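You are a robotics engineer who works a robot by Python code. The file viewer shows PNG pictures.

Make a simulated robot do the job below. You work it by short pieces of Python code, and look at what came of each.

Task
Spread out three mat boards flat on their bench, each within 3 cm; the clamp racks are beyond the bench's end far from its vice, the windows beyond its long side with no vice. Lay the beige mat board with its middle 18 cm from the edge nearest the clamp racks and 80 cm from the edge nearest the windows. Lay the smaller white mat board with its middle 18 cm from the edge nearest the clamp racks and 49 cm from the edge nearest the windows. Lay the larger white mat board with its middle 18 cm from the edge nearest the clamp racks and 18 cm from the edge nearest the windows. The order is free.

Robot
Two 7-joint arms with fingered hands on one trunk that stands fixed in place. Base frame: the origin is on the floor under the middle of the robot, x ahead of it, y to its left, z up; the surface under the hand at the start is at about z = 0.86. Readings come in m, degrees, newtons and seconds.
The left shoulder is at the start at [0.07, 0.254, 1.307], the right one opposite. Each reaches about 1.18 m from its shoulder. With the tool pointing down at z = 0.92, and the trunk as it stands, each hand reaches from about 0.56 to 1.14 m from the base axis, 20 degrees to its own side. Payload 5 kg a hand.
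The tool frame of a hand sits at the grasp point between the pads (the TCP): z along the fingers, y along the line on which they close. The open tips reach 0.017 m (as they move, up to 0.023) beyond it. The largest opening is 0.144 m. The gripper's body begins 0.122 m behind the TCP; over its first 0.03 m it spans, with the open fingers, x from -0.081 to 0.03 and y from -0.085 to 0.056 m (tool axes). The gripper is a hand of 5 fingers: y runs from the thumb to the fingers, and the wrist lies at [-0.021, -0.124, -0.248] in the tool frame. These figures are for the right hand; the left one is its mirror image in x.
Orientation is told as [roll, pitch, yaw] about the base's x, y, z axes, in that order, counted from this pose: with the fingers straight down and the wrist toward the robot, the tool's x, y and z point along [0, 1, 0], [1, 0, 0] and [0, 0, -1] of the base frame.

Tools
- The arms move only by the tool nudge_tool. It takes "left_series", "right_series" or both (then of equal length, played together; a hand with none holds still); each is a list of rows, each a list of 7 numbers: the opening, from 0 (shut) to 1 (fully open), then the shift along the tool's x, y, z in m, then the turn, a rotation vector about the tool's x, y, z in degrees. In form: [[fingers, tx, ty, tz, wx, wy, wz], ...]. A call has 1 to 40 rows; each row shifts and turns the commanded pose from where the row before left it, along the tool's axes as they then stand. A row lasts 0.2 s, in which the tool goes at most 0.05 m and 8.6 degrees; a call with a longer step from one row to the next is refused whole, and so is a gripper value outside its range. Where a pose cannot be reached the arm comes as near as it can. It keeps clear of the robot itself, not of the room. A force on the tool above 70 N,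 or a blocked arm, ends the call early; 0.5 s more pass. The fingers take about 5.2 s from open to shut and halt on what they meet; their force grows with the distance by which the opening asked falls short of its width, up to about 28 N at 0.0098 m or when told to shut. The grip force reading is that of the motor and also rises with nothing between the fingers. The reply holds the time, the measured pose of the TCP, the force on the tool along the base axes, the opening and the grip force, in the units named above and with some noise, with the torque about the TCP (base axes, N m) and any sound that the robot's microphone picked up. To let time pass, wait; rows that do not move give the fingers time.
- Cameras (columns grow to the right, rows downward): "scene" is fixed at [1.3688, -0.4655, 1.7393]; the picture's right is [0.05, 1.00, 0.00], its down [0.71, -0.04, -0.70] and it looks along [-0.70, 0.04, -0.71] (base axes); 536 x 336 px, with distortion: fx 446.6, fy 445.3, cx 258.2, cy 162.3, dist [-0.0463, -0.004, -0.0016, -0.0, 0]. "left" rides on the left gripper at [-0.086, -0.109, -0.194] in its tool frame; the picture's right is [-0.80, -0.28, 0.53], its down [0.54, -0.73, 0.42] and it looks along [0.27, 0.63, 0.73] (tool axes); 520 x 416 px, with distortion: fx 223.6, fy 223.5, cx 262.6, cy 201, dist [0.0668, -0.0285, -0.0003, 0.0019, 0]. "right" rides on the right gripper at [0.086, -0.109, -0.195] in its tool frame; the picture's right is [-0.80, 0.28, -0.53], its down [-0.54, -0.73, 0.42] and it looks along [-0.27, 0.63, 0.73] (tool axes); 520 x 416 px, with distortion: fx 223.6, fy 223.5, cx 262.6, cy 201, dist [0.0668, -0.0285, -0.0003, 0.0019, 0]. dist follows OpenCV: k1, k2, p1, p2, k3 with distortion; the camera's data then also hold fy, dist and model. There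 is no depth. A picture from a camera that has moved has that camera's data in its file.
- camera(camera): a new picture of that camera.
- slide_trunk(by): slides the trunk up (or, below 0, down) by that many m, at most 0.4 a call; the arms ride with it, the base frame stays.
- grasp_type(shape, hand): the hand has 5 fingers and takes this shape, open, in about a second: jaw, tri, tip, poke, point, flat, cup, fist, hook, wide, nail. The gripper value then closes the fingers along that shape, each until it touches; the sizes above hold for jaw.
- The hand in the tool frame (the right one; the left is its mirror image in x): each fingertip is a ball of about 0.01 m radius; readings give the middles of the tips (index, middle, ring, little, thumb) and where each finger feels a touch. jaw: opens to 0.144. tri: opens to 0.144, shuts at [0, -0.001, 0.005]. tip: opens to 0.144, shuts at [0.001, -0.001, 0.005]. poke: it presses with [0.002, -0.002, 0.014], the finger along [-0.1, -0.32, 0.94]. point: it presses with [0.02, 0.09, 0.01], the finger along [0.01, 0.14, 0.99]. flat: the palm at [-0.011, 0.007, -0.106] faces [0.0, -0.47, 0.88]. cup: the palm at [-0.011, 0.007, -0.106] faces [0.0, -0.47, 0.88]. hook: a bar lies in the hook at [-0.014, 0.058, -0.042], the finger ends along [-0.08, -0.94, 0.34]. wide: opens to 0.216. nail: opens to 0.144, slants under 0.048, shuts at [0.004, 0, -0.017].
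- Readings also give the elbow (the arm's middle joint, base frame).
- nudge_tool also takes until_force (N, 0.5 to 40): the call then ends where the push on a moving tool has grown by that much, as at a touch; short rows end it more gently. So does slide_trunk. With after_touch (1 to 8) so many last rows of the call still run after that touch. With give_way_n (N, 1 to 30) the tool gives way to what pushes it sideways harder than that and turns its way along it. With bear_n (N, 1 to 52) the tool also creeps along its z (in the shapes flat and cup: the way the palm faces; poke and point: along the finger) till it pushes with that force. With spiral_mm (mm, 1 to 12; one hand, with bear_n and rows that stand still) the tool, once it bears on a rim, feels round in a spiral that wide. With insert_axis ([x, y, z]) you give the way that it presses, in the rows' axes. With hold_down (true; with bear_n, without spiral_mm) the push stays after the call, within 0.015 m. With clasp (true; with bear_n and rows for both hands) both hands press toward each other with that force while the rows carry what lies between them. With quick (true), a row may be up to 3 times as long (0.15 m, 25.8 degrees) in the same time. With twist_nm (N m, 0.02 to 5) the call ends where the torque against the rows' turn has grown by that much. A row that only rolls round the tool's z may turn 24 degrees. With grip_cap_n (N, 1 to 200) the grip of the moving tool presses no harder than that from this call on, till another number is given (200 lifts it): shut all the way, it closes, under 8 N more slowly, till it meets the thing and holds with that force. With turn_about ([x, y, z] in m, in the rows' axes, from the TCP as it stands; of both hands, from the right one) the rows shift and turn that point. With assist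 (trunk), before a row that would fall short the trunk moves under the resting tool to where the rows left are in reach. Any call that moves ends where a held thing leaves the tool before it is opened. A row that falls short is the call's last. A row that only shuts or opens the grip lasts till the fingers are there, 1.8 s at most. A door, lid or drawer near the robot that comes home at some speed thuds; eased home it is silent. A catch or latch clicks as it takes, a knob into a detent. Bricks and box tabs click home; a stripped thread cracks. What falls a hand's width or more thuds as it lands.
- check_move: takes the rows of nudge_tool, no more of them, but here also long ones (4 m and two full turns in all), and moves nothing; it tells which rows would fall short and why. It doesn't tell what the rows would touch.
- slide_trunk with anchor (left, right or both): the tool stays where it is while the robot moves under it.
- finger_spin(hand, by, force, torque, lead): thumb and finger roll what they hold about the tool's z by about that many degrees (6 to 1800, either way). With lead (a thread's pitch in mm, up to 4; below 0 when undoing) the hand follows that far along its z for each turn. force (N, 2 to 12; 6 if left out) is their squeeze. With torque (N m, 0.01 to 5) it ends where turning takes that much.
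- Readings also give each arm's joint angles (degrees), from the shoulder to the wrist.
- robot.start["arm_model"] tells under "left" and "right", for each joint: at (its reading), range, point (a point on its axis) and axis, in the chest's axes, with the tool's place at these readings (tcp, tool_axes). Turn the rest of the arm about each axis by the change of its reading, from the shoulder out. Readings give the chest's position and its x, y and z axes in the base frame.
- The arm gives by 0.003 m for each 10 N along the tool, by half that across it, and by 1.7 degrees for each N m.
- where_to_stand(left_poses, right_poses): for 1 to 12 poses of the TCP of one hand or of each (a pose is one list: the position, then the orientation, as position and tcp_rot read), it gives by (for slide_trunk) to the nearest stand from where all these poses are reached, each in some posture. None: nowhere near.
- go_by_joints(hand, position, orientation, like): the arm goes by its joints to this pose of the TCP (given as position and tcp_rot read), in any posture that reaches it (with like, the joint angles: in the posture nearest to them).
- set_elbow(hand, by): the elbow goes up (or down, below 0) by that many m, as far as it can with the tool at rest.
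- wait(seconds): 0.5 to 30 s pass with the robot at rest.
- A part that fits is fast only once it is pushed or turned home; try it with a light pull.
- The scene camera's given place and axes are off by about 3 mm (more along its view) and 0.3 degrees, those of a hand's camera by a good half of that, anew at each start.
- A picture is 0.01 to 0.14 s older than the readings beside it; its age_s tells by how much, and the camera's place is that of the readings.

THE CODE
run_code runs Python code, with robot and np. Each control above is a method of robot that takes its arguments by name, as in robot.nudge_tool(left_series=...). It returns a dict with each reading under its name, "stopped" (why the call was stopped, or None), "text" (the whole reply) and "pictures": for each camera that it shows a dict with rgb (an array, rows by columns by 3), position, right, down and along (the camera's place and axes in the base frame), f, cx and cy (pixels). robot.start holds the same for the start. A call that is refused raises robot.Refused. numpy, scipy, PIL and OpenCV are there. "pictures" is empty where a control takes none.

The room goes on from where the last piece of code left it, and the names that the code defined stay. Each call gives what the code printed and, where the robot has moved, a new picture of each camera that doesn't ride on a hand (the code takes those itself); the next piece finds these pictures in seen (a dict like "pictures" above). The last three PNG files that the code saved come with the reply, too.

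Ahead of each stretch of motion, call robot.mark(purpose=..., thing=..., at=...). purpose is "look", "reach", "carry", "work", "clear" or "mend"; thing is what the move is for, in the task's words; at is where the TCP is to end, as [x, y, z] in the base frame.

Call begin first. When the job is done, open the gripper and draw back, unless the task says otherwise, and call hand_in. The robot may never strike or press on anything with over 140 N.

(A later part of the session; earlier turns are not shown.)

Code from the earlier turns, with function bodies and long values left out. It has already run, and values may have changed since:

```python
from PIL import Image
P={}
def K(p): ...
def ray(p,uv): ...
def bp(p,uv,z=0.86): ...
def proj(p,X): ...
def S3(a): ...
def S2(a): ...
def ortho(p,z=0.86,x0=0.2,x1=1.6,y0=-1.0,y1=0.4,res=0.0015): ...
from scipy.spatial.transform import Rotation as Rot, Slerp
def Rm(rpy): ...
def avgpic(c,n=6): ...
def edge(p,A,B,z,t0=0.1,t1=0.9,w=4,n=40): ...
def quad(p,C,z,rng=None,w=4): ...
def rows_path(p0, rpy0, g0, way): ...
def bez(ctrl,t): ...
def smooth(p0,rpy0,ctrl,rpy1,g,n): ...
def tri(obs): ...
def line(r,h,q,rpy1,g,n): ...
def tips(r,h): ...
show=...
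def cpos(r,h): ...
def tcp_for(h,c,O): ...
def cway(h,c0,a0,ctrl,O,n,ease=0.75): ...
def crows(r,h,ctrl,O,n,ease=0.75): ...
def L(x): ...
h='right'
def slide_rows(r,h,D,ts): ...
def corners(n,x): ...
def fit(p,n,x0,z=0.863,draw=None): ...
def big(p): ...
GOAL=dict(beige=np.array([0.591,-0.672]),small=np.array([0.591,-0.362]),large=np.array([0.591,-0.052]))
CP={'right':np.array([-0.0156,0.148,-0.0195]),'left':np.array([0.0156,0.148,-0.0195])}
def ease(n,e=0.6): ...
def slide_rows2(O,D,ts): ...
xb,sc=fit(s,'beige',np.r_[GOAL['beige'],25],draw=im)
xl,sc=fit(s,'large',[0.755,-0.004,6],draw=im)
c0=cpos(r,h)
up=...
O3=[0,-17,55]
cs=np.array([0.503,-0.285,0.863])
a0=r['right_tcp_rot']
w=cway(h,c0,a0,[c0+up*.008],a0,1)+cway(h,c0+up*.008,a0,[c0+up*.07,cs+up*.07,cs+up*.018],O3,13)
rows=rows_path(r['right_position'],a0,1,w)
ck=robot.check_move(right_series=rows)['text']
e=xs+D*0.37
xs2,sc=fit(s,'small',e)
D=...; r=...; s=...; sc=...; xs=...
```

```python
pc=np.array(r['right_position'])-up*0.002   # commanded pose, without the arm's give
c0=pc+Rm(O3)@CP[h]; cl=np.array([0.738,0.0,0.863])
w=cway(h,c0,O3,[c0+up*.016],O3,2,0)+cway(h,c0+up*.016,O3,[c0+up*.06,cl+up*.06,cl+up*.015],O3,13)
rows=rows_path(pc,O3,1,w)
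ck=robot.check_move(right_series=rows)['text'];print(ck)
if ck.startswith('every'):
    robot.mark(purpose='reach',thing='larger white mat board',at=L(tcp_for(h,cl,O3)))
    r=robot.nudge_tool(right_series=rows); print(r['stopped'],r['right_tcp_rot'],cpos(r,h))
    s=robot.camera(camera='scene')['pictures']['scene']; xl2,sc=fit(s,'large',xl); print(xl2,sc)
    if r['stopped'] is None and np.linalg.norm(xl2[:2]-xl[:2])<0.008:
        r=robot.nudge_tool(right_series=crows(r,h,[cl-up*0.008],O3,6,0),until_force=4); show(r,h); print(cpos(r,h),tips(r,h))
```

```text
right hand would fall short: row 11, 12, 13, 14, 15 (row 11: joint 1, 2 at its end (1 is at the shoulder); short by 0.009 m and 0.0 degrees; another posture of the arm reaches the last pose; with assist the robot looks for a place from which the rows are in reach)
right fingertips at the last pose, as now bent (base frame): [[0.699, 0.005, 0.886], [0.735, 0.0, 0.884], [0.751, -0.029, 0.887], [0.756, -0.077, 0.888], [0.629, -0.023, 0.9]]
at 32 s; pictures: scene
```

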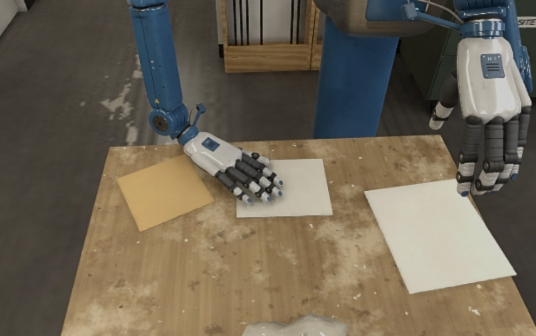

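```python
Dl=np.r_[GOAL['large']-xl[:2],0]
for yaw in (35,45,55):
  for cl in ([0.738,0.0,0.863],[0.72,-0.025,0.863]):
    cl=np.array(cl);O4=[0,-17,yaw]
    w=cway(h,c0,O3,[c0+up*.016],O3,2,0)+cway(h,c0+up*.016,O3,[c0+up*.06,cl+up*.06,cl+up*.015],O4,13)
    w+=cway(h,cl+up*.015,O4,[cl-up*.006],O4,3)+cway(h,cl-up*.006,O4,[cl+Dl-up*.006],O4,14)
    print(yaw,cl,robot.check_move(right_series=rows_path(pc,O3,1,w))['text'].split('\n')[0])
AM=robot.start['arm_model']['right']
def fk(q,r=r):
    R=np.eye(3);t=np.zeros(3);pts=[]
    for i in range(7):
        pt=np.array(AM['point'][i]);pts.append(R@pt+t)
        Ri=Rot.from_rotvec(np.array(AM['axis'][i])*np.radians(q[i]-AM['at'][i])).as_matrix()
        t=t+R@(pt-Ri@pt);R=R@Ri
    C=np.array(r['chest axes']).T;o=np.array(r['chest position'])
    return C@(R@np.array(AM['tcp'])+t)+o, C@R@np.array(AM['tool_axes']).T, np.array(pts)@C.T+o
print(fk(r['right_joint angles']),r['right_position'])
from scipy.optimize import least_squares
lo,hi=np.array(AM['range']).T
def ik(p,O,ez,q0):
    def f(q):
        a,b,c=fk(q); return np.r_[(a-p)*100,Rot.from_matrix(b@Rm(O).T).as_rotvec()*30,(c[3,2]-ez)*10]
    o=least_squares(f,np.clip(q0,lo+1,hi-1),bounds=(lo,hi)); return o.x,o.cost,fk(o.x)[2][3]
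cl=np.array([0.738,0,0.863])
for c in (c0,cl,cl+Dl):
    q=np.array(r['right_joint angles'])
    for ez in (1.45,1.4,1.35,1.3,1.25,1.2,1.15):
        q,co,el=ik(tcp_for(h,c,O3),O3,ez,q); print(c,ez,q.round(0),round(co,4),el)
```

```text
35 [0.738 0.    0.863] right hand would fall short: row 11, 12, 13, 14, 15, 16, 17, 18, 19, 20, 21, 22, 23, 24, 25, 26, 27, 28, 29, 30, 31, 32 (row 11: joint 1, 2 at its end (1 is at the shoulder); short by 0.039 m and 2.0 degrees; another posture of the arm reaches the last pose; with assist the robot looks for a place from which the rows are in reach)
35 [ 0.72  -0.025  0.863] right hand would fall short: row 11, 12, 13, 14, 15, 16, 17, 18, 19, 20, 21, 22, 23, 24, 25, 26, 27, 28, 29, 30, 31, 32 (row 11: joint 1, 2 at its end (1 is at the shoulder); short by 0.021 m and 1.0 degrees; another posture of the arm reaches the last pose; with assist the robot looks for a place from which the rows are in reach)
45 [0.738 0.    0.863] right hand would fall short: row 11, 12, 13, 14, 15, 16, 17, 18, 19, 20, 21, 22, 23, 24, 25, 26, 27, 28, 29, 30, 31, 32 (row 11: joint 1, 2 at its end (1 is at the shoulder); short by 0.02 m and 0.0 degrees; another posture of the arm reaches the last pose; with assist the robot looks for a place from which the rows are in reach)
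45 [ 0.72  -0.025  0.863] right hand would fall short: row 12, 13, 14, 15, 16, 17, 18, 19, 20, 21, 22, 23, 24, 25, 26, 27, 28, 29, 30, 31, 32 (row 12: joint 1, 2 at its end (1 is at the shoulder); short by 0.033 m and 1.0 degrees; another posture of the arm reaches the last pose; with assist the robot looks for a place from which the rows are in reach)
55 [0.738 0.    0.863] right hand would fall short: row 11, 12, 13, 14, 15, 16, 17, 18, 19, 20, 21, 22, 23, 24, 25, 26, 27, 28, 29, 30, 31, 32 (row 11: joint 1, 2 at its end (1 is at the shoulder); short by 0.009 m and 0.0 degrees; another posture of the arm reaches the last pose; with assist the robot looks for a place from which the rows are in reach)
55 [ 0.72  -0.025  0.863] right hand would fall short: row 12, 13, 14, 15, 16, 17, 18, 19, 20, 21, 22, 23, 24, 25, 26, 27, 28, 29, 30, 31, 32 (row 12: joint 1, 2 at its end (1 is at the shoulder); short by 0.021 m and 0.0 degrees; another posture of the arm reaches the last pose; with assist the robot looks for a place from which the rows are in reach)
(array([ 0.5268, -0.4777,  0.8001]), array([[-0.826 ,  0.5294,  0.1941],
       [ 0.5636,  0.7828,  0.2638],
       [-0.0123,  0.3272, -0.9449]]), array([[ 0.0701, -0.1715,  1.3074],
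       [ 0.0701, -0.2535,  1.3075],
       [ 0.1387, -0.3691,  1.3483],
       [ 0.3107, -0.6431,  1.4107],
       [ 0.3621, -0.666 ,  1.2796],
       [ 0.4304, -0.6525,  0.9942],
       [ 0.4565, -0.615 ,  0.9636]])) [0.5317, -0.4799, 0.7957]
[ 0.6224 -0.3776  0.8556] 1.45 [-64. 136. -18. 101.  73.  56.   8.] 0.0453 [ 0.3811 -0.5865  1.4201]
[ 0.6224 -0.3776  0.8556] 1.4 [-58. 120.  -9. 101.  53.  40.  18.] 0.0 [ 0.286  -0.6599  1.4   ]
[ 0.6224 -0.3776  0.8556] 1.35 [-56. 106.   3. 101.  24.  30.  40.] 0.0 [ 0.1971 -0.7034  1.35  ]
[ 0.6224 -0.3776  0.8556] 1.3 [-66.  97.  20. 101.  -1.  28.  60.] 0.0012 [ 0.1442 -0.717   1.3048]
[ 0.6224 -0.3776  0.8556] 1.25 [-66.  96.  21. 102.  -2.  28.  60.] 0.1487 [ 0.1426 -0.7172  1.3042]
[ 0.6224 -0.3776  0.8556] 1.2 [-66.  96.  21. 102.  -2.  28.  61.] 0.5431 [ 0.1411 -0.7174  1.3035]
[ 0.6224 -0.3776  0.8556] 1.15 [-66.  96.  21. 102.  -3.  28.  61.] 1.1842 [ 0.1396 -0.7177  1.3029]
[0.738 0.    0.863] 1.45 [-66. 147.  20. 117. 122.  24. -24.] 24.2207 [ 0.4481 -0.4984  1.4396]
[0.738 0.    0.863] 1.4 [-66. 147.  20. 117. 122.  24. -24.] 24.2937 [ 0.4481 -0.4984  1.4396]
[0.738 0.    0.863] 1.35 [-66. 147.  20. 117. 122.  24. -24.] 24.6167 [ 0.4481 -0.4984  1.4396]
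[0.738 0.    0.863] 1.3 [-66. 147.  20. 117. 122.  24. -24.] 25.1898 [ 0.4481 -0.4984  1.4396]
[0.738 0.    0.863] 1.25 [-66. 147.  20. 117. 122.  24. -24.] 26.0128 [ 0.4481 -0.4984  1.4396]
[0.738 0.    0.863] 1.2 [-66. 147.  20. 117. 122.  24. -24.] 27.0858 [ 0.4481 -0.4984  1.4396]
[0.738 0.    0.863] 1.15 [-66. 147.  20. 117. 122.  24. -24.] 28.4088 [ 0.4481 -0.4984  1.4396]
[ 0.5741 -0.0474  0.863 ] 1.45 [-66. 147.   7. 132. 124.  40. -34.] 7.3841 [ 0.445  -0.5049  1.4363]
[ 0.5741 -0.0474  0.863 ] 1.4 [-66. 147.   7. 132. 124.  40. -34.] 7.4404 [ 0.445  -0.5049  1.4362]
[ 0.5741 -0.0474  0.863 ] 1.35 [-66. 147.   7. 132. 124.  40. -34.] 7.7466 [ 0.445  -0.5049  1.4362]
[ 0.5741 -0.0474  0.863 ] 1.3 [-66. 147.   7. 132. 124.  40. -34.] 8.3029 [ 0.445  -0.5049  1.4362]
[ 0.5741 -0.0474  0.863 ] 1.25 [-66. 147.   7. 132. 124.  40. -34.] 9.1091 [ 0.445  -0.5049  1.4362]
[ 0.5741 -0.0474  0.863 ] 1.2 [-66. 147.   7. 132. 124.  40. -34.] 10.1653 [ 0.445  -0.5049  1.4362]
[ 0.5741 -0.0474  0.863 ] 1.15 [-66. 147.   7. 132. 124.  40. -34.] 11.4716 [ 0.445  -0.5049  1.4362]
at 32 s; pictures: scene
```

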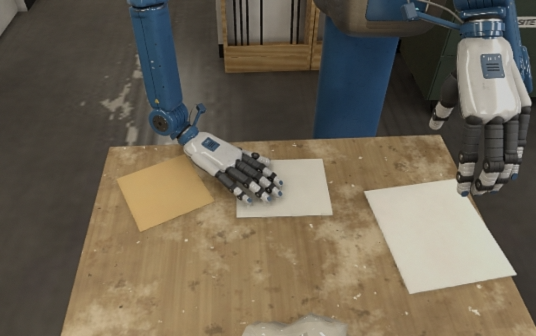

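```python
AM=robot.start['arm_model']['left']; lo,hi=np.array(AM['range']).T
cl=np.array([0.745,-0.012,0.863]); cL0=cpos(r,'left'); print(cL0)
for yaw in (0,-20,-40):
    O4=[0,-17,yaw]
    w=cway('left',cL0,r['left_tcp_rot'],[cl+up*.12,cl+up*.015],O4,13)
    w+=cway('left',cl+up*.015,O4,[cl-up*.006],O4,3)+cway('left',cl-up*.006,O4,[cl+Dl-up*.006],O4,14)
    print(yaw,robot.check_move(left_series=rows_path(r['left_position'],r['left_tcp_rot'],1,w))['text'])
    for c in (cl,cl+Dl):
        q=np.array(r['left_joint angles'])
        for ez in (0.85,0.95,1.05,1.15):
            q,co,el=ik(tcp_for('left',c,O4),O4,ez,q); print('   ',c,ez,q.round(0),round(co,4),el)
```

```text
[ 0.972  -0.0834  1.2216]
0 every row is in reach
left fingertips at the last pose, as now bent (base frame): [[0.523, -0.082, 0.815], [0.524, -0.057, 0.814], [0.523, -0.034, 0.82], [0.513, -0.012, 0.844], [0.365, -0.073, 0.769]]
    [ 0.745 -0.012  0.863] 0.85 [  8.  10. -47. 117. -27. -78.  47.] 0.0 [0.1613 0.3083 0.85  ]
    [ 0.745 -0.012  0.863] 0.95 [ 35.  24. -75. 117. -13. -89.  76.] 0.0 [0.3287 0.4147 0.95  ]
    [ 0.745 -0.012  0.863] 1.05 [ 55.  26. -96. 117.  -2. -92.  95.] 0.0 [0.4237 0.4244 1.05  ]
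    [ 0.745 -0.012  0.863] 1.15 [  71.   21. -114.  117.    7.  -91.  113.] 0.0 [0.4892 0.3948 1.15  ]
    [ 0.5811 -0.0594  0.863 ] 0.85 [  7.  14. -69. 126. -39. -93.  61.] 0.0 [0.1383 0.3354 0.85  ]
    [ 0.5811 -0.0594  0.863 ] 0.95 [  39.   18.  -97.  126.  -18. -109.   91.] 0.0 [0.3536 0.3648 0.95  ]
    [ 0.5811 -0.0594  0.863 ] 1.05 [  58.   13. -114.  126.   -1. -113.  112.] 0.0 [0.4559 0.3268 1.05  ]
    [ 0.5811 -0.0594  0.863 ] 1.15 [  73.    4. -126.  126.   14. -111.  132.] 0.0 [0.5122 0.2613 1.15  ]
-20 every row is in reach
left fingertips at the last pose, as now bent (base frame): [[0.518, -0.061, 0.815], [0.528, -0.038, 0.814], [0.535, -0.016, 0.821], [0.533, 0.009, 0.845], [0.373, 0.002, 0.769]]
    [ 0.745 -0.012  0.863] 0.85 [  2.  14. -32. 122.  -2. -63.  19.] 0.0 [0.1156 0.3499 0.85  ]
    [ 0.745 -0.012  0.863] 0.95 [ 25.  35. -61. 122.  -2. -65.  54.] 0.0 [0.2564 0.4947 0.95  ]
    [ 0.745 -0.012  0.863] 1.05 [ 47.  40. -86. 122.  -2. -65.  75.] 0.0 [0.352  0.5271 1.05  ]
    [ 0.745 -0.012  0.863] 1.15 [  68.   38. -110.  122.   -1.  -66.   95.] 0.0 [0.4287 0.5126 1.15  ]
    [ 0.5811 -0.0594  0.863 ] 0.85 [-14.  13. -42. 134. -21. -65.  24.] 0.001 [-0.0192  0.3391  0.8544]
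    [ 0.5811 -0.0594  0.863 ] 0.95 [ 28.  34. -84. 134. -19. -82.  70.] 0.0 [0.2647 0.488  0.95  ]
    [ 0.5811 -0.0594  0.863 ] 1.05 [  53.   32. -109.  134.  -13.  -88.   92.] 0.0 [0.3971 0.4711 1.05  ]
    [ 0.5811 -0.0594  0.863 ] 1.15 [  72.   23. -128.  134.   -6.  -91.  112.] 0.0 [0.4848 0.4074 1.15  ]
-40 every row is in reach
left fingertips at the last pose, as now bent (base frame): [[0.52, -0.04, 0.815], [0.537, -0.021, 0.814], [0.552, -0.003, 0.82], [0.558, 0.02, 0.844], [0.405, 0.068, 0.769]]
    [ 0.745 -0.012  0.863] 0.85 [  2.  13. -16. 117.  30. -63. -18.] 0.0 [0.1191 0.3481 0.85  ]
    [ 0.745 -0.012  0.863] 0.95 [ 18.  38. -44. 117.  28. -48.  15.] 0.0 [0.2114 0.5236 0.95  ]
    [ 0.745 -0.012  0.863] 1.05 [ 39.  48. -70. 117.  20. -40.  41.] 0.0 [0.2893 0.5796 1.05  ]
    [ 0.745 -0.012  0.863] 1.15 [  63.   49. -100.  117.    7.  -36.   68.] 0.0 [0.3614 0.5866 1.15  ]
    [ 0.5811 -0.0594  0.863 ] 0.85 [-19.   7. -19. 134.  18. -63. -20.] 0.0013 [-0.0478  0.2979  0.855 ]
    [ 0.5811 -0.0594  0.863 ] 0.95 [ 10.  42. -56. 134.   4. -54.  35.] 0.0 [0.1546 0.5464 0.95  ]
    [ 0.5811 -0.0594  0.863 ] 1.05 [ 40.  49. -89. 134.  -6. -54.  63.] 0.0 [0.2839 0.5832 1.05  ]
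    [ 0.5811 -0.0594  0.863 ] 1.15 [  67.   44. -118.  134.  -13.  -57.   87.] 0.0 [0.3903 0.5588 1.15  ]
at 32 s; pictures: scene
```

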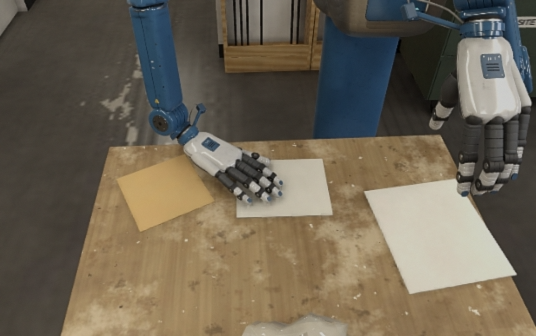

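```python
nb=bp(P['left'],S2([[60,350],[190,292]]),0.88); print('neighbour bench',nb, bp(P['left'],S2([[283,550],[265,830]]),0.25))
O4=[0,-17,-35]; cl=np.array([0.748,-0.02,0.863])
wl=cway('left',cL0,r['left_tcp_rot'],[cl+up*.12,cl+up*.018],O4,15)
rl=rows_path(r['left_position'],r['left_tcp_rot'],1,wl)
ce=np.array([0.50,-0.43,1.0])
wr=cway('right',c0,O3,[c0+up*.016],O3,2,0)+cway('right',c0+up*.016,O3,[c0+up*.10,ce],O3,13)
rr=rows_path(pc,O3,1,wr)
ck=robot.check_move(left_series=rl,right_series=rr)['text'];print(ck, max(np.linalg.norm(x[1:4]) for x in rl))
if ck.startswith('every') and nb[:,1].min()>0.75:
    robot.mark(purpose='reach',thing='larger white mat board',at=L(tcp_for('left',cl,O4)))
    robot.grasp_type(shape='flat',hand='left')
    h='left'
    r=robot.nudge_tool(left_series=rl,right_series=rr); print(r['text']); print(cpos(r,h),tips(r,h))
    s=robot.camera(camera='scene')['pictures']['scene']; xl2,sc=fit(s,'large',xl); print(xl2,sc)
    if r['stopped'] is None and np.linalg.norm(xl2[:2]-xl[:2])<0.008:
        r=robot.nudge_tool(left_series=crows(r,h,[cl-up*0.008],O4,6,0),until_force=4); show(r,h); print(cpos(r,h),tips(r,h))
```

```text
neighbour bench [[4.1969 3.3585 0.88  ]
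 [2.8758 1.363  0.88  ]] [[1.775  1.5174 0.25  ]
 [0.8746 1.5162 0.25  ]]
every row is in reach
left fingertips at the last pose, as now bent (base frame): [[0.686, -0.005, 0.839], [0.701, 0.015, 0.838], [0.714, 0.034, 0.844], [0.718, 0.058, 0.868], [0.562, 0.092, 0.793]]
right fingertips at the last pose, as now bent (base frame): [[0.462, -0.426, 1.009], [0.498, -0.431, 1.006], [0.515, -0.46, 1.009], [0.52, -0.507, 1.011], [0.392, -0.454, 1.023]] 0.04717257896396034
t: 37.4
left_position: [0.6285, 0.0472, 0.8217]
left_tcp_rot: [0.2, -16.9, -34.8]
left_ft_force: [-0.8, 0.5, -0.5]
left_torque: [0.0, -0.02, 0.02]
left_gripper_width: 0.1362
left_grip_force: 0.1
left_shape: flat
left_fingertips: [[-0.0163, 0.1372, -0.0351], [0.0149, 0.1512, -0.0281], [0.0465, 0.1378, -0.0346], [0.0788, 0.1083, -0.0519], [-0.0577, 0.0789, -0.0679]]
left_joint angles: [29.8, 43.2, -59.7, 121.3, 15.9, -50.1, 39.2]
left_elbow: [0.2645, 0.5528, 1.0027]
right_position: [0.4069, -0.5324, 0.9358]
right_tcp_rot: [0.0, -17.0, 55.0]
right_ft_force: [-1.0, -0.1, -0.5]
right_torque: [0.01, 0.04, 0.01]
right_gripper_width: 0.0
right_grip_force: 0.1
right_shape: flat
right_fingertips: [[0.0155, 0.1328, -0.0299], [-0.015, 0.1495, -0.0269], [-0.0462, 0.1378, -0.0346], [-0.0769, 0.1035, -0.0474], [0.0584, 0.0803, -0.0672]]
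right_joint angles: [-30.1, 133.6, -48.1, 116.5, 55.4, 57.0, 12.0]
right_elbow: [0.2435, -0.6105, 1.5563]
left joints allow a turn about the tool's z of: [270.0, -110.0]
right joints allow a turn about the tool's z of: [110.0, -230.0]
trunk travel left (down, up): [-0.405, 0.535]
chest position: [0.0039, -0.0016, 1.3066]
chest axes: [[1.0, 0.0, -0.0038], [0.0, 1.0, 0.0015], [0.0038, -0.0015, 1.0]]
[ 0.749  -0.0176  0.8834] [[ 0.7186 -0.0354  0.8951]
 [ 0.749  -0.0185  0.8926]
 [ 0.7549  0.0158  0.895 ]
 [ 0.746   0.0613  0.9031]
 [ 0.6413 -0.0322  0.9094]]
[ 0.7547 -0.0045  6.6261] 148.33485757034003
t: 39.3
left_position: [0.6255, 0.0449, 0.7994]
left_tcp_rot: [0.0, -17.6, -35.2]
left_ft_force: [0.6, -0.3, 2.7]
left_torque: [-0.14, -0.26, 0.07]
left_gripper_width: 0.0
left_grip_force: 0.1
left_shape: flat
left_fingertips: [[-0.0161, 0.1376, -0.0341], [0.0142, 0.1506, -0.0291], [0.0454, 0.1394, -0.0332], [0.0788, 0.1083, -0.0519], [-0.0577, 0.0789, -0.0679]]
left_touch: [-, [0.0141, 0.1481, -0.0213], -, -, -]
left_joint angles: [28.0, 42.7, -59.8, 119.5, 14.0, -47.1, 39.0]
left_elbow: [0.2553, 0.5483, 0.9909]
left joints allow a turn about the tool's z of: [270.0, -110.0]
stopped in row 6 (left hand): the force on the tool changed by as much as was asked; the commanded pose now lies on the row's line, as far along as the tool got
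[ 0.745  -0.0203  0.8627] [[ 0.715  -0.0379  0.8735]
 [ 0.7438 -0.0212  0.8727]
 [ 0.752   0.0112  0.8732]
 [ 0.7425  0.0588  0.8816]
 [ 0.6369 -0.0338  0.888 ]]
at 39 s; pictures: scene
```

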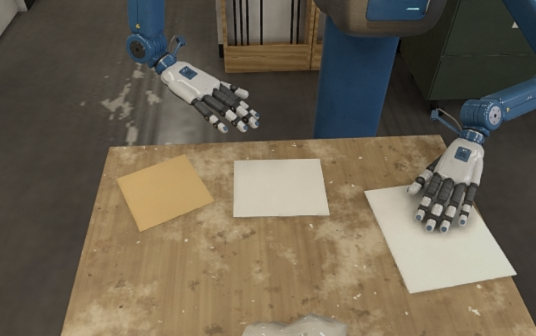

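```python
xl,sc=fit(seen['scene'],'large',xl); D=np.r_[GOAL['large']-xl[:2],0]; print(xl,D)
print(robot.check_move(left_series=slide_rows2(O4,D,ease(14)))['text'])
robot.mark(purpose='carry',thing='larger white mat board',at=L(np.array(r['left_position'])+D))
r=robot.nudge_tool(left_series=slide_rows2(O4,D,[0,0,0.02,0.06,0.12,0.19,0.26,0.33,0.40,0.45]),bear_n=11,hold_down=True); show(r,h); print(cpos(r,h))
s=robot.camera(camera='scene')['pictures']['scene']; e=xl+D*0.45; xl2,sc=fit(s,'large',e); print(xl2,e,sc)
if r['stopped'] is None and np.linalg.norm((xl2-e)[:2])<0.012 and abs(xl2[2]-xl[2])<5:
    D=np.r_[GOAL['large']-xl2[:2],0]
    r=robot.nudge_tool(left_series=slide_rows2(O4,D,ease(9,0.5)),bear_n=11); show(r,h); print(cpos(r,h))
    s=avgpic('scene',3); im=big(s); xl,sc=fit(s,'large',np.r_[GOAL['large'],xl2[2]],draw=im); print(xl,sc)
    xs,sc=fit(s,'small',xs,draw=im); xb,sc=fit(s,'beige',xb,draw=im); print(xs,xb); Image.fromarray(im).save('s.png')
```

```text
[ 0.7542 -0.004   6.5731] [-0.1632 -0.048   0.    ]
every row is in reach
left fingertips at the last pose, as now bent (base frame): [[0.552, -0.085, 0.871], [0.582, -0.068, 0.87], [0.589, -0.035, 0.871], [0.579, 0.011, 0.879], [0.475, -0.082, 0.886]]
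t: 41.8
left_position: [0.5526, 0.0248, 0.7959]
left_tcp_rot: [0.0, -19.1, -34.7]
left_ft_force: [2.1, 2.2, 8.7]
left_still pressing with: 11
left_torque: [-0.6, -0.86, 0.33]
left_gripper_width: 0.1366
left_grip_force: 0.1
left_shape: flat
left_fingertips: [[-0.0165, 0.1356, -0.0366], [0.0156, 0.1506, -0.0278], [0.0459, 0.138, -0.0339], [0.0788, 0.1083, -0.0519], [-0.0577, 0.0789, -0.0679]]
left_touch: [-, [0.0159, 0.1485, -0.0218], [0.0458, 0.1351, -0.0262], -, -]
left_joint angles: [19.2, 42.0, -59.2, 126.9, 3.0, -50.9, 42.8]
left_elbow: [0.2094, 0.5478, 0.968]
left joints allow a turn about the tool's z of: [280.0, -110.0]
[ 0.6712 -0.0384  0.8628]
[ 0.6816 -0.0219  6.998 ] [ 0.6808 -0.0256  6.5731] 148.54929698059692
t: 44.1
left_position: [0.4621, -0.0061, 0.7953]
left_tcp_rot: [-0.1, -19.0, -34.7]
left_ft_force: [1.6, 1.0, 8.2]
left_torque: [-0.64, -0.87, 0.23]
left_gripper_width: 0.1366
left_grip_force: 0.0
left_shape: flat
left_fingertips: [[-0.0155, 0.1352, -0.0349], [0.0139, 0.1512, -0.0285], [0.0464, 0.1391, -0.0348], [0.0788, 0.1083, -0.0519], [-0.0577, 0.0789, -0.0679]]
left_touch: [-, [0.0132, 0.1478, -0.0211], -, -, -]
left_joint angles: [10.5, 39.7, -61.3, 134.2, -8.3, -56.9, 44.3]
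left_elbow: [0.1598, 0.5294, 0.9369]
left joints allow a turn about the tool's z of: [300.0, -100.0]
[ 0.5808 -0.0693  0.8619]
[ 0.59   -0.0529  6.4796] 140.45547884850436
[ 0.5919 -0.3699 -1.4879] [ 0.5884 -0.6708 25.9897]
at 44 s; pictures: scene, s.png
```

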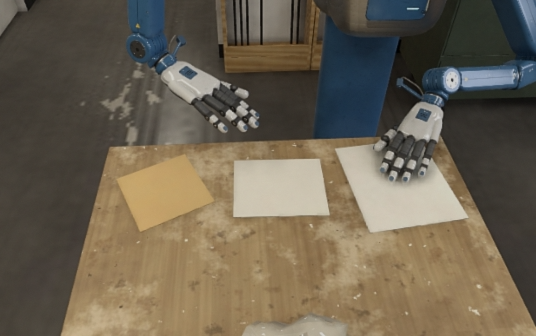

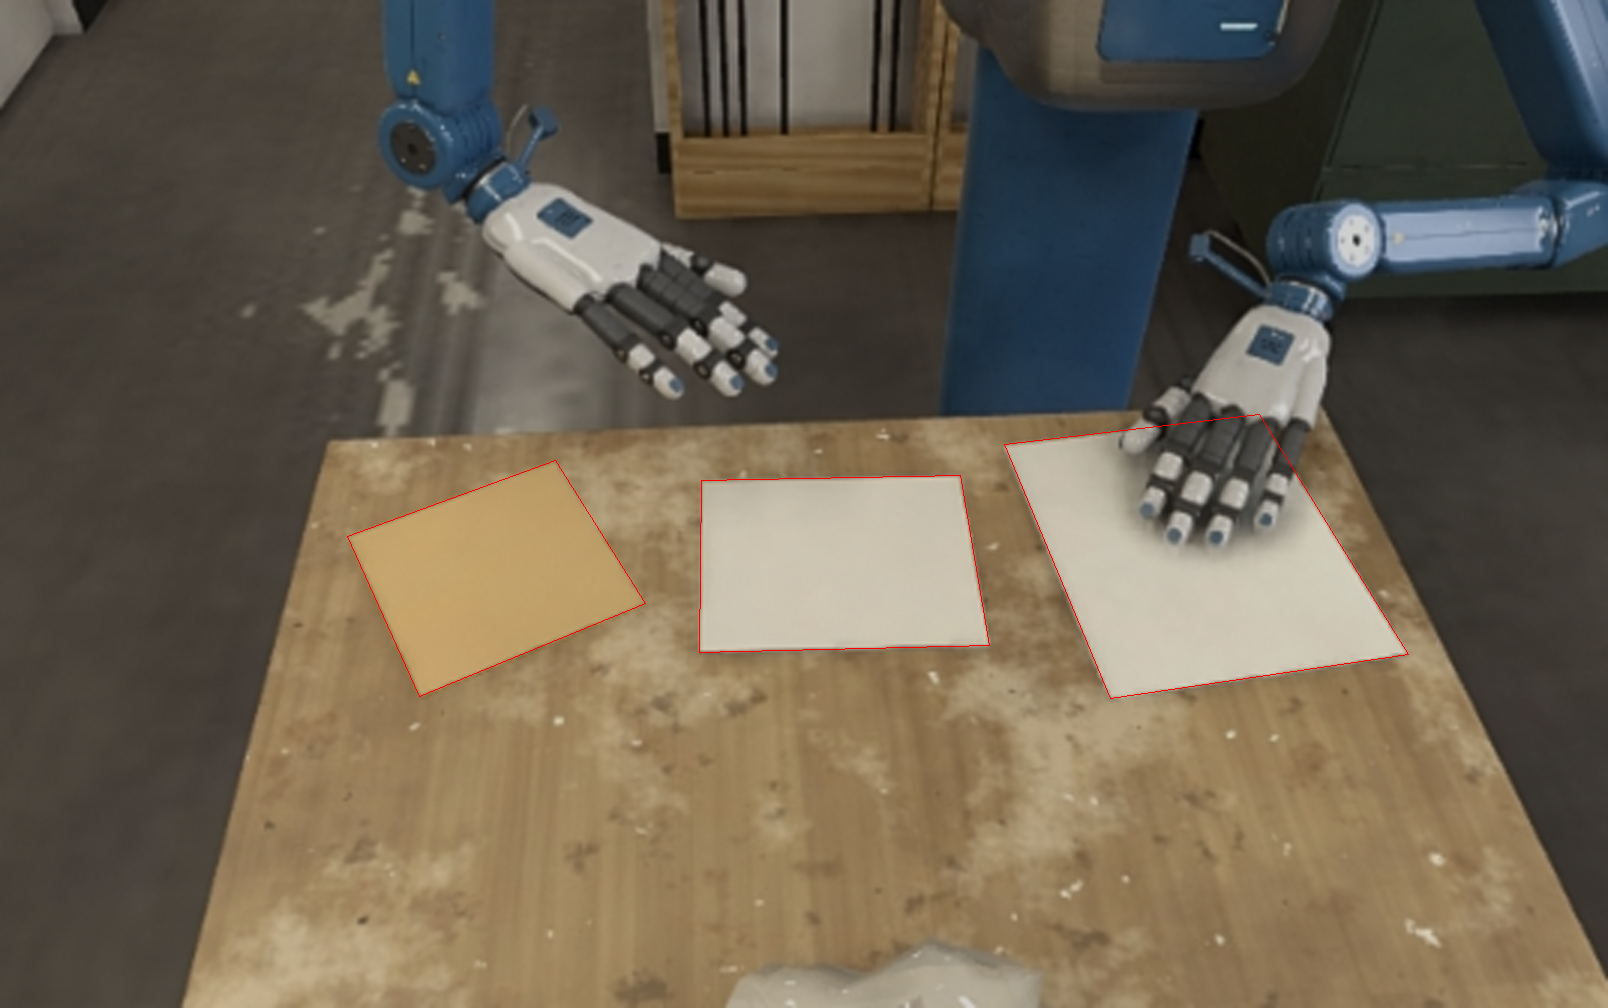

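```python
pc=np.array(r['left_position'])-up*0.002; c0=pc+Rm(O4)@CP[h]
for dx,O5 in (([0,0,0.17],[0,-17,-35]),([0,0.02,0.17],[0,-22,-55]),([0.02,0.02,0.17],[0,-22,-65])):
    ce=c0+dx
    w=cway(h,c0,O4,[c0+up*.022],O4,4,0)+cway(h,c0+up*.022,O4,[c0+up*.10,ce],O5,8,0.5)
    rows=rows_path(pc,O4,1,w); ck=robot.check_move(left_series=rows)['text']; print(ck)
    if ck.startswith('every'):
        robot.mark(purpose='clear',thing='larger white mat board',at=L(tcp_for(h,ce,O5)))
        r=robot.nudge_tool(left_series=rows); show(r,h); break
print(tips(r,'left'),tips(r,'right'))
s=avgpic('scene',4); im=big(s)
ex=edge(s,[0.412,-0.8],[0.412,-0.22],0.86)[0][0]; ey=edge(s,[0.45,0.129],[0.95,0.129],0.86)[0][1]; print(ex,ey)
for n,x0 in (('beige',xb),('small',xs),('large',xl)):
    x,sc=fit(s,n,x0,draw=im); print(n,x,'from rack edge %.3f from window edge %.3f'%(x[0]-ex,ey-x[1]),sc)
Image.fromarray(im).save('s.png')
Image.fromarray(np.hstack([robot.camera(camera=c)['pictures'][c]['rgb'] for c in ('left','right')])).resize((1820,728),Image.LANCZOS).save('h.png')
```

```text
left hand would fall short: row 9, 10, 11, 12 (row 9: joint 4 at its end (1 is at the shoulder); short by 0.015 m and 0.0 degrees; the last pose is in reach with the trunk moved by 0.1 m; with assist the robot looks for a place from which the rows are in reach)
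left fingertips at the last pose, as now bent (base frame): [[0.549, -0.086, 1.034], [0.58, -0.071, 1.032], [0.588, -0.038, 1.034], [0.577, 0.009, 1.042], [0.474, -0.085, 1.048]]
every row is in reach
left fingertips at the last pose, as now bent (base frame): [[0.545, -0.054, 1.032], [0.579, -0.05, 1.032], [0.598, -0.021, 1.033], [0.604, 0.026, 1.038], [0.474, -0.025, 1.041]]
t: 47.8
left_position: [0.4913, 0.0479, 0.9505]
left_tcp_rot: [-0.3, -21.9, -54.9]
left_ft_force: [-0.3, 0.2, 0.7]
left_torque: [-0.01, 0.0, 0.02]
left_gripper_width: 0.1366
left_grip_force: 0.1
left_shape: flat
left_fingertips: [[-0.0155, 0.1352, -0.0349], [0.015, 0.1513, -0.0269], [0.0459, 0.1385, -0.0335], [0.0788, 0.1083, -0.0519], [-0.0577, 0.0789, -0.0679]]
left_joint angles: [33.1, 58.0, -58.6, 142.0, 34.9, -43.3, 26.7]
left_elbow: [0.2364, 0.6353, 1.0893]
left joints allow a turn about the tool's z of: [260.0, -10.0]
[[ 0.5434 -0.0529  1.0334]
 [ 0.5787 -0.0501  1.0318]
 [ 0.5958 -0.0206  1.033 ]
 [ 0.6027  0.0269  1.0387]
 [ 0.4719 -0.0242  1.0432]] [[ 0.4621 -0.4266  1.0032]
 [ 0.4967 -0.4303  1.0053]
 [ 0.5146 -0.4592  1.0093]
 [ 0.5187 -0.5068  1.0115]
 [ 0.3919 -0.452   1.0234]]
0.41143841535818815 0.12795981354632566
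beige [ 0.5885 -0.6707 26.0559] from rack edge 0.177 from window edge 0.799 136.0450104670576
small [ 0.592  -0.3699 -1.5086] from rack edge 0.181 from window edge 0.498 182.3459037090241
large [ 0.5839 -0.0525  6.5548] from rack edge 0.173 from window edge 0.180 172.72314560643665
at 48 s; pictures: scene, s.png, h.png
```

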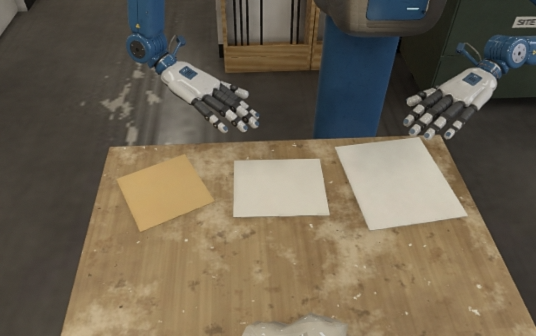

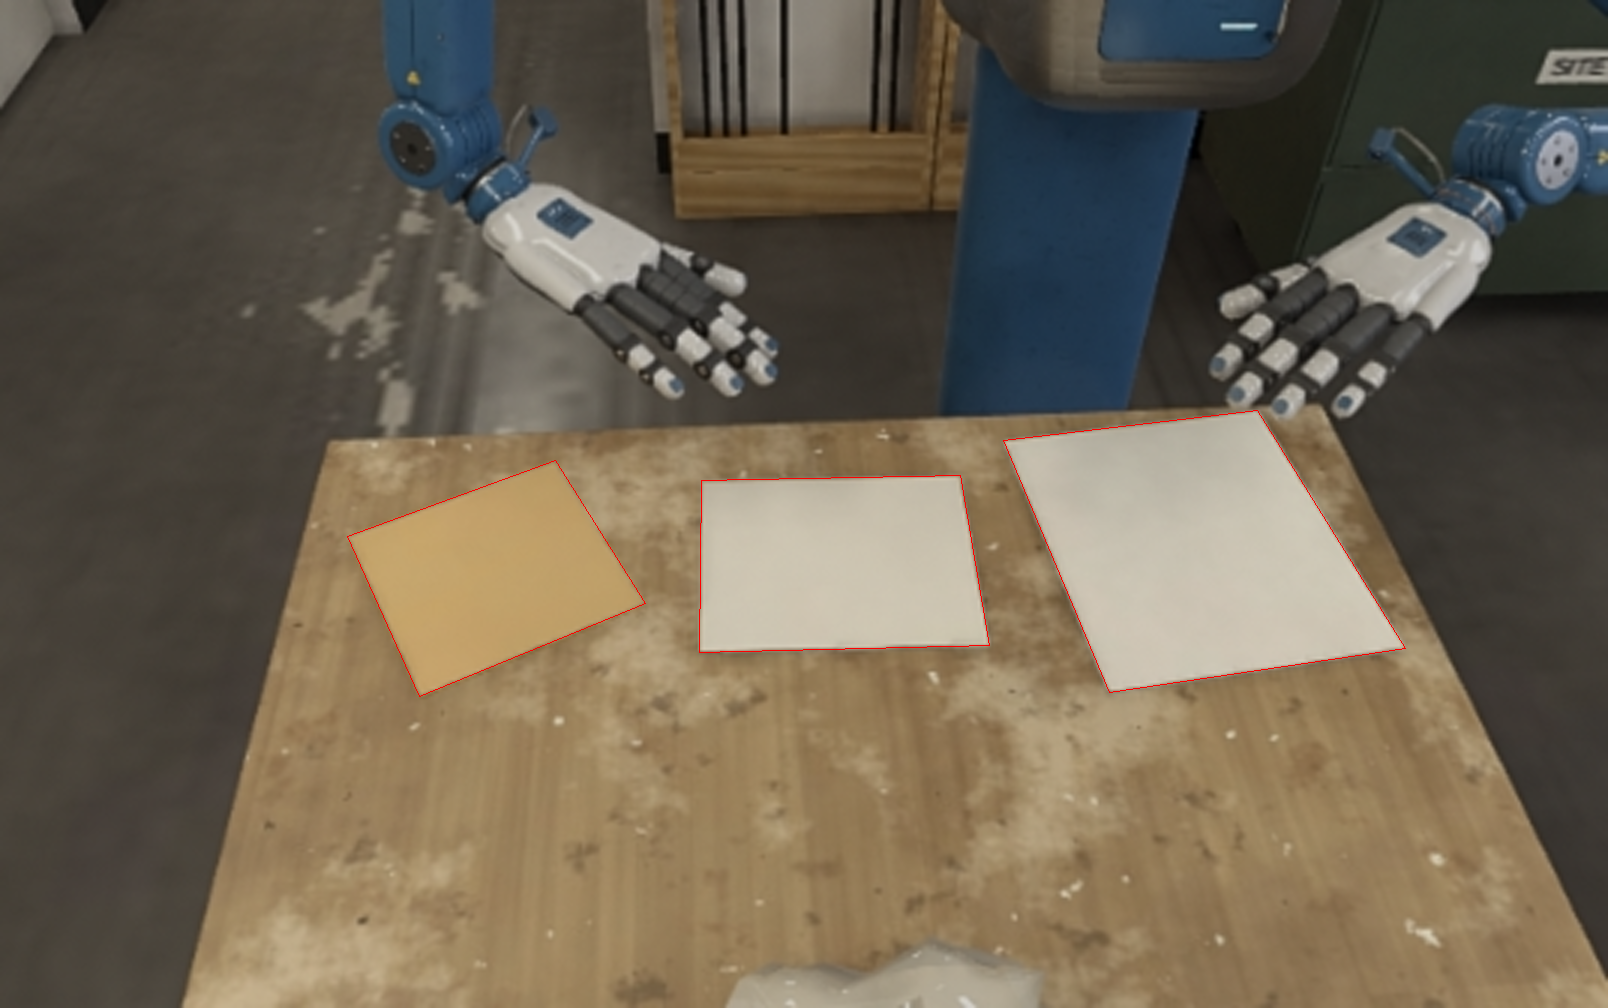

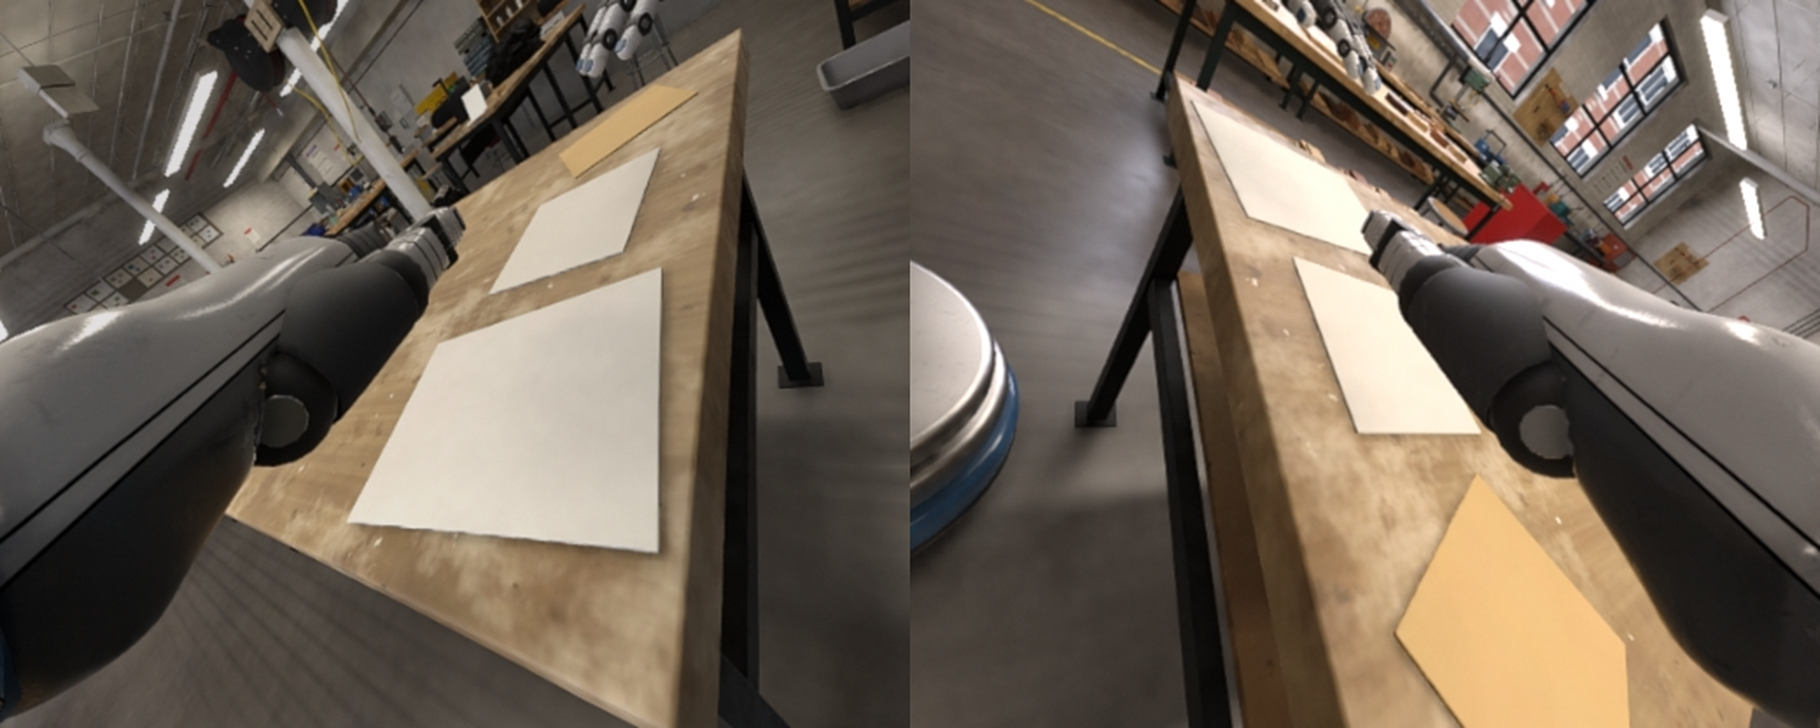

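Request:
hand_in()

```text
Handed in.
```

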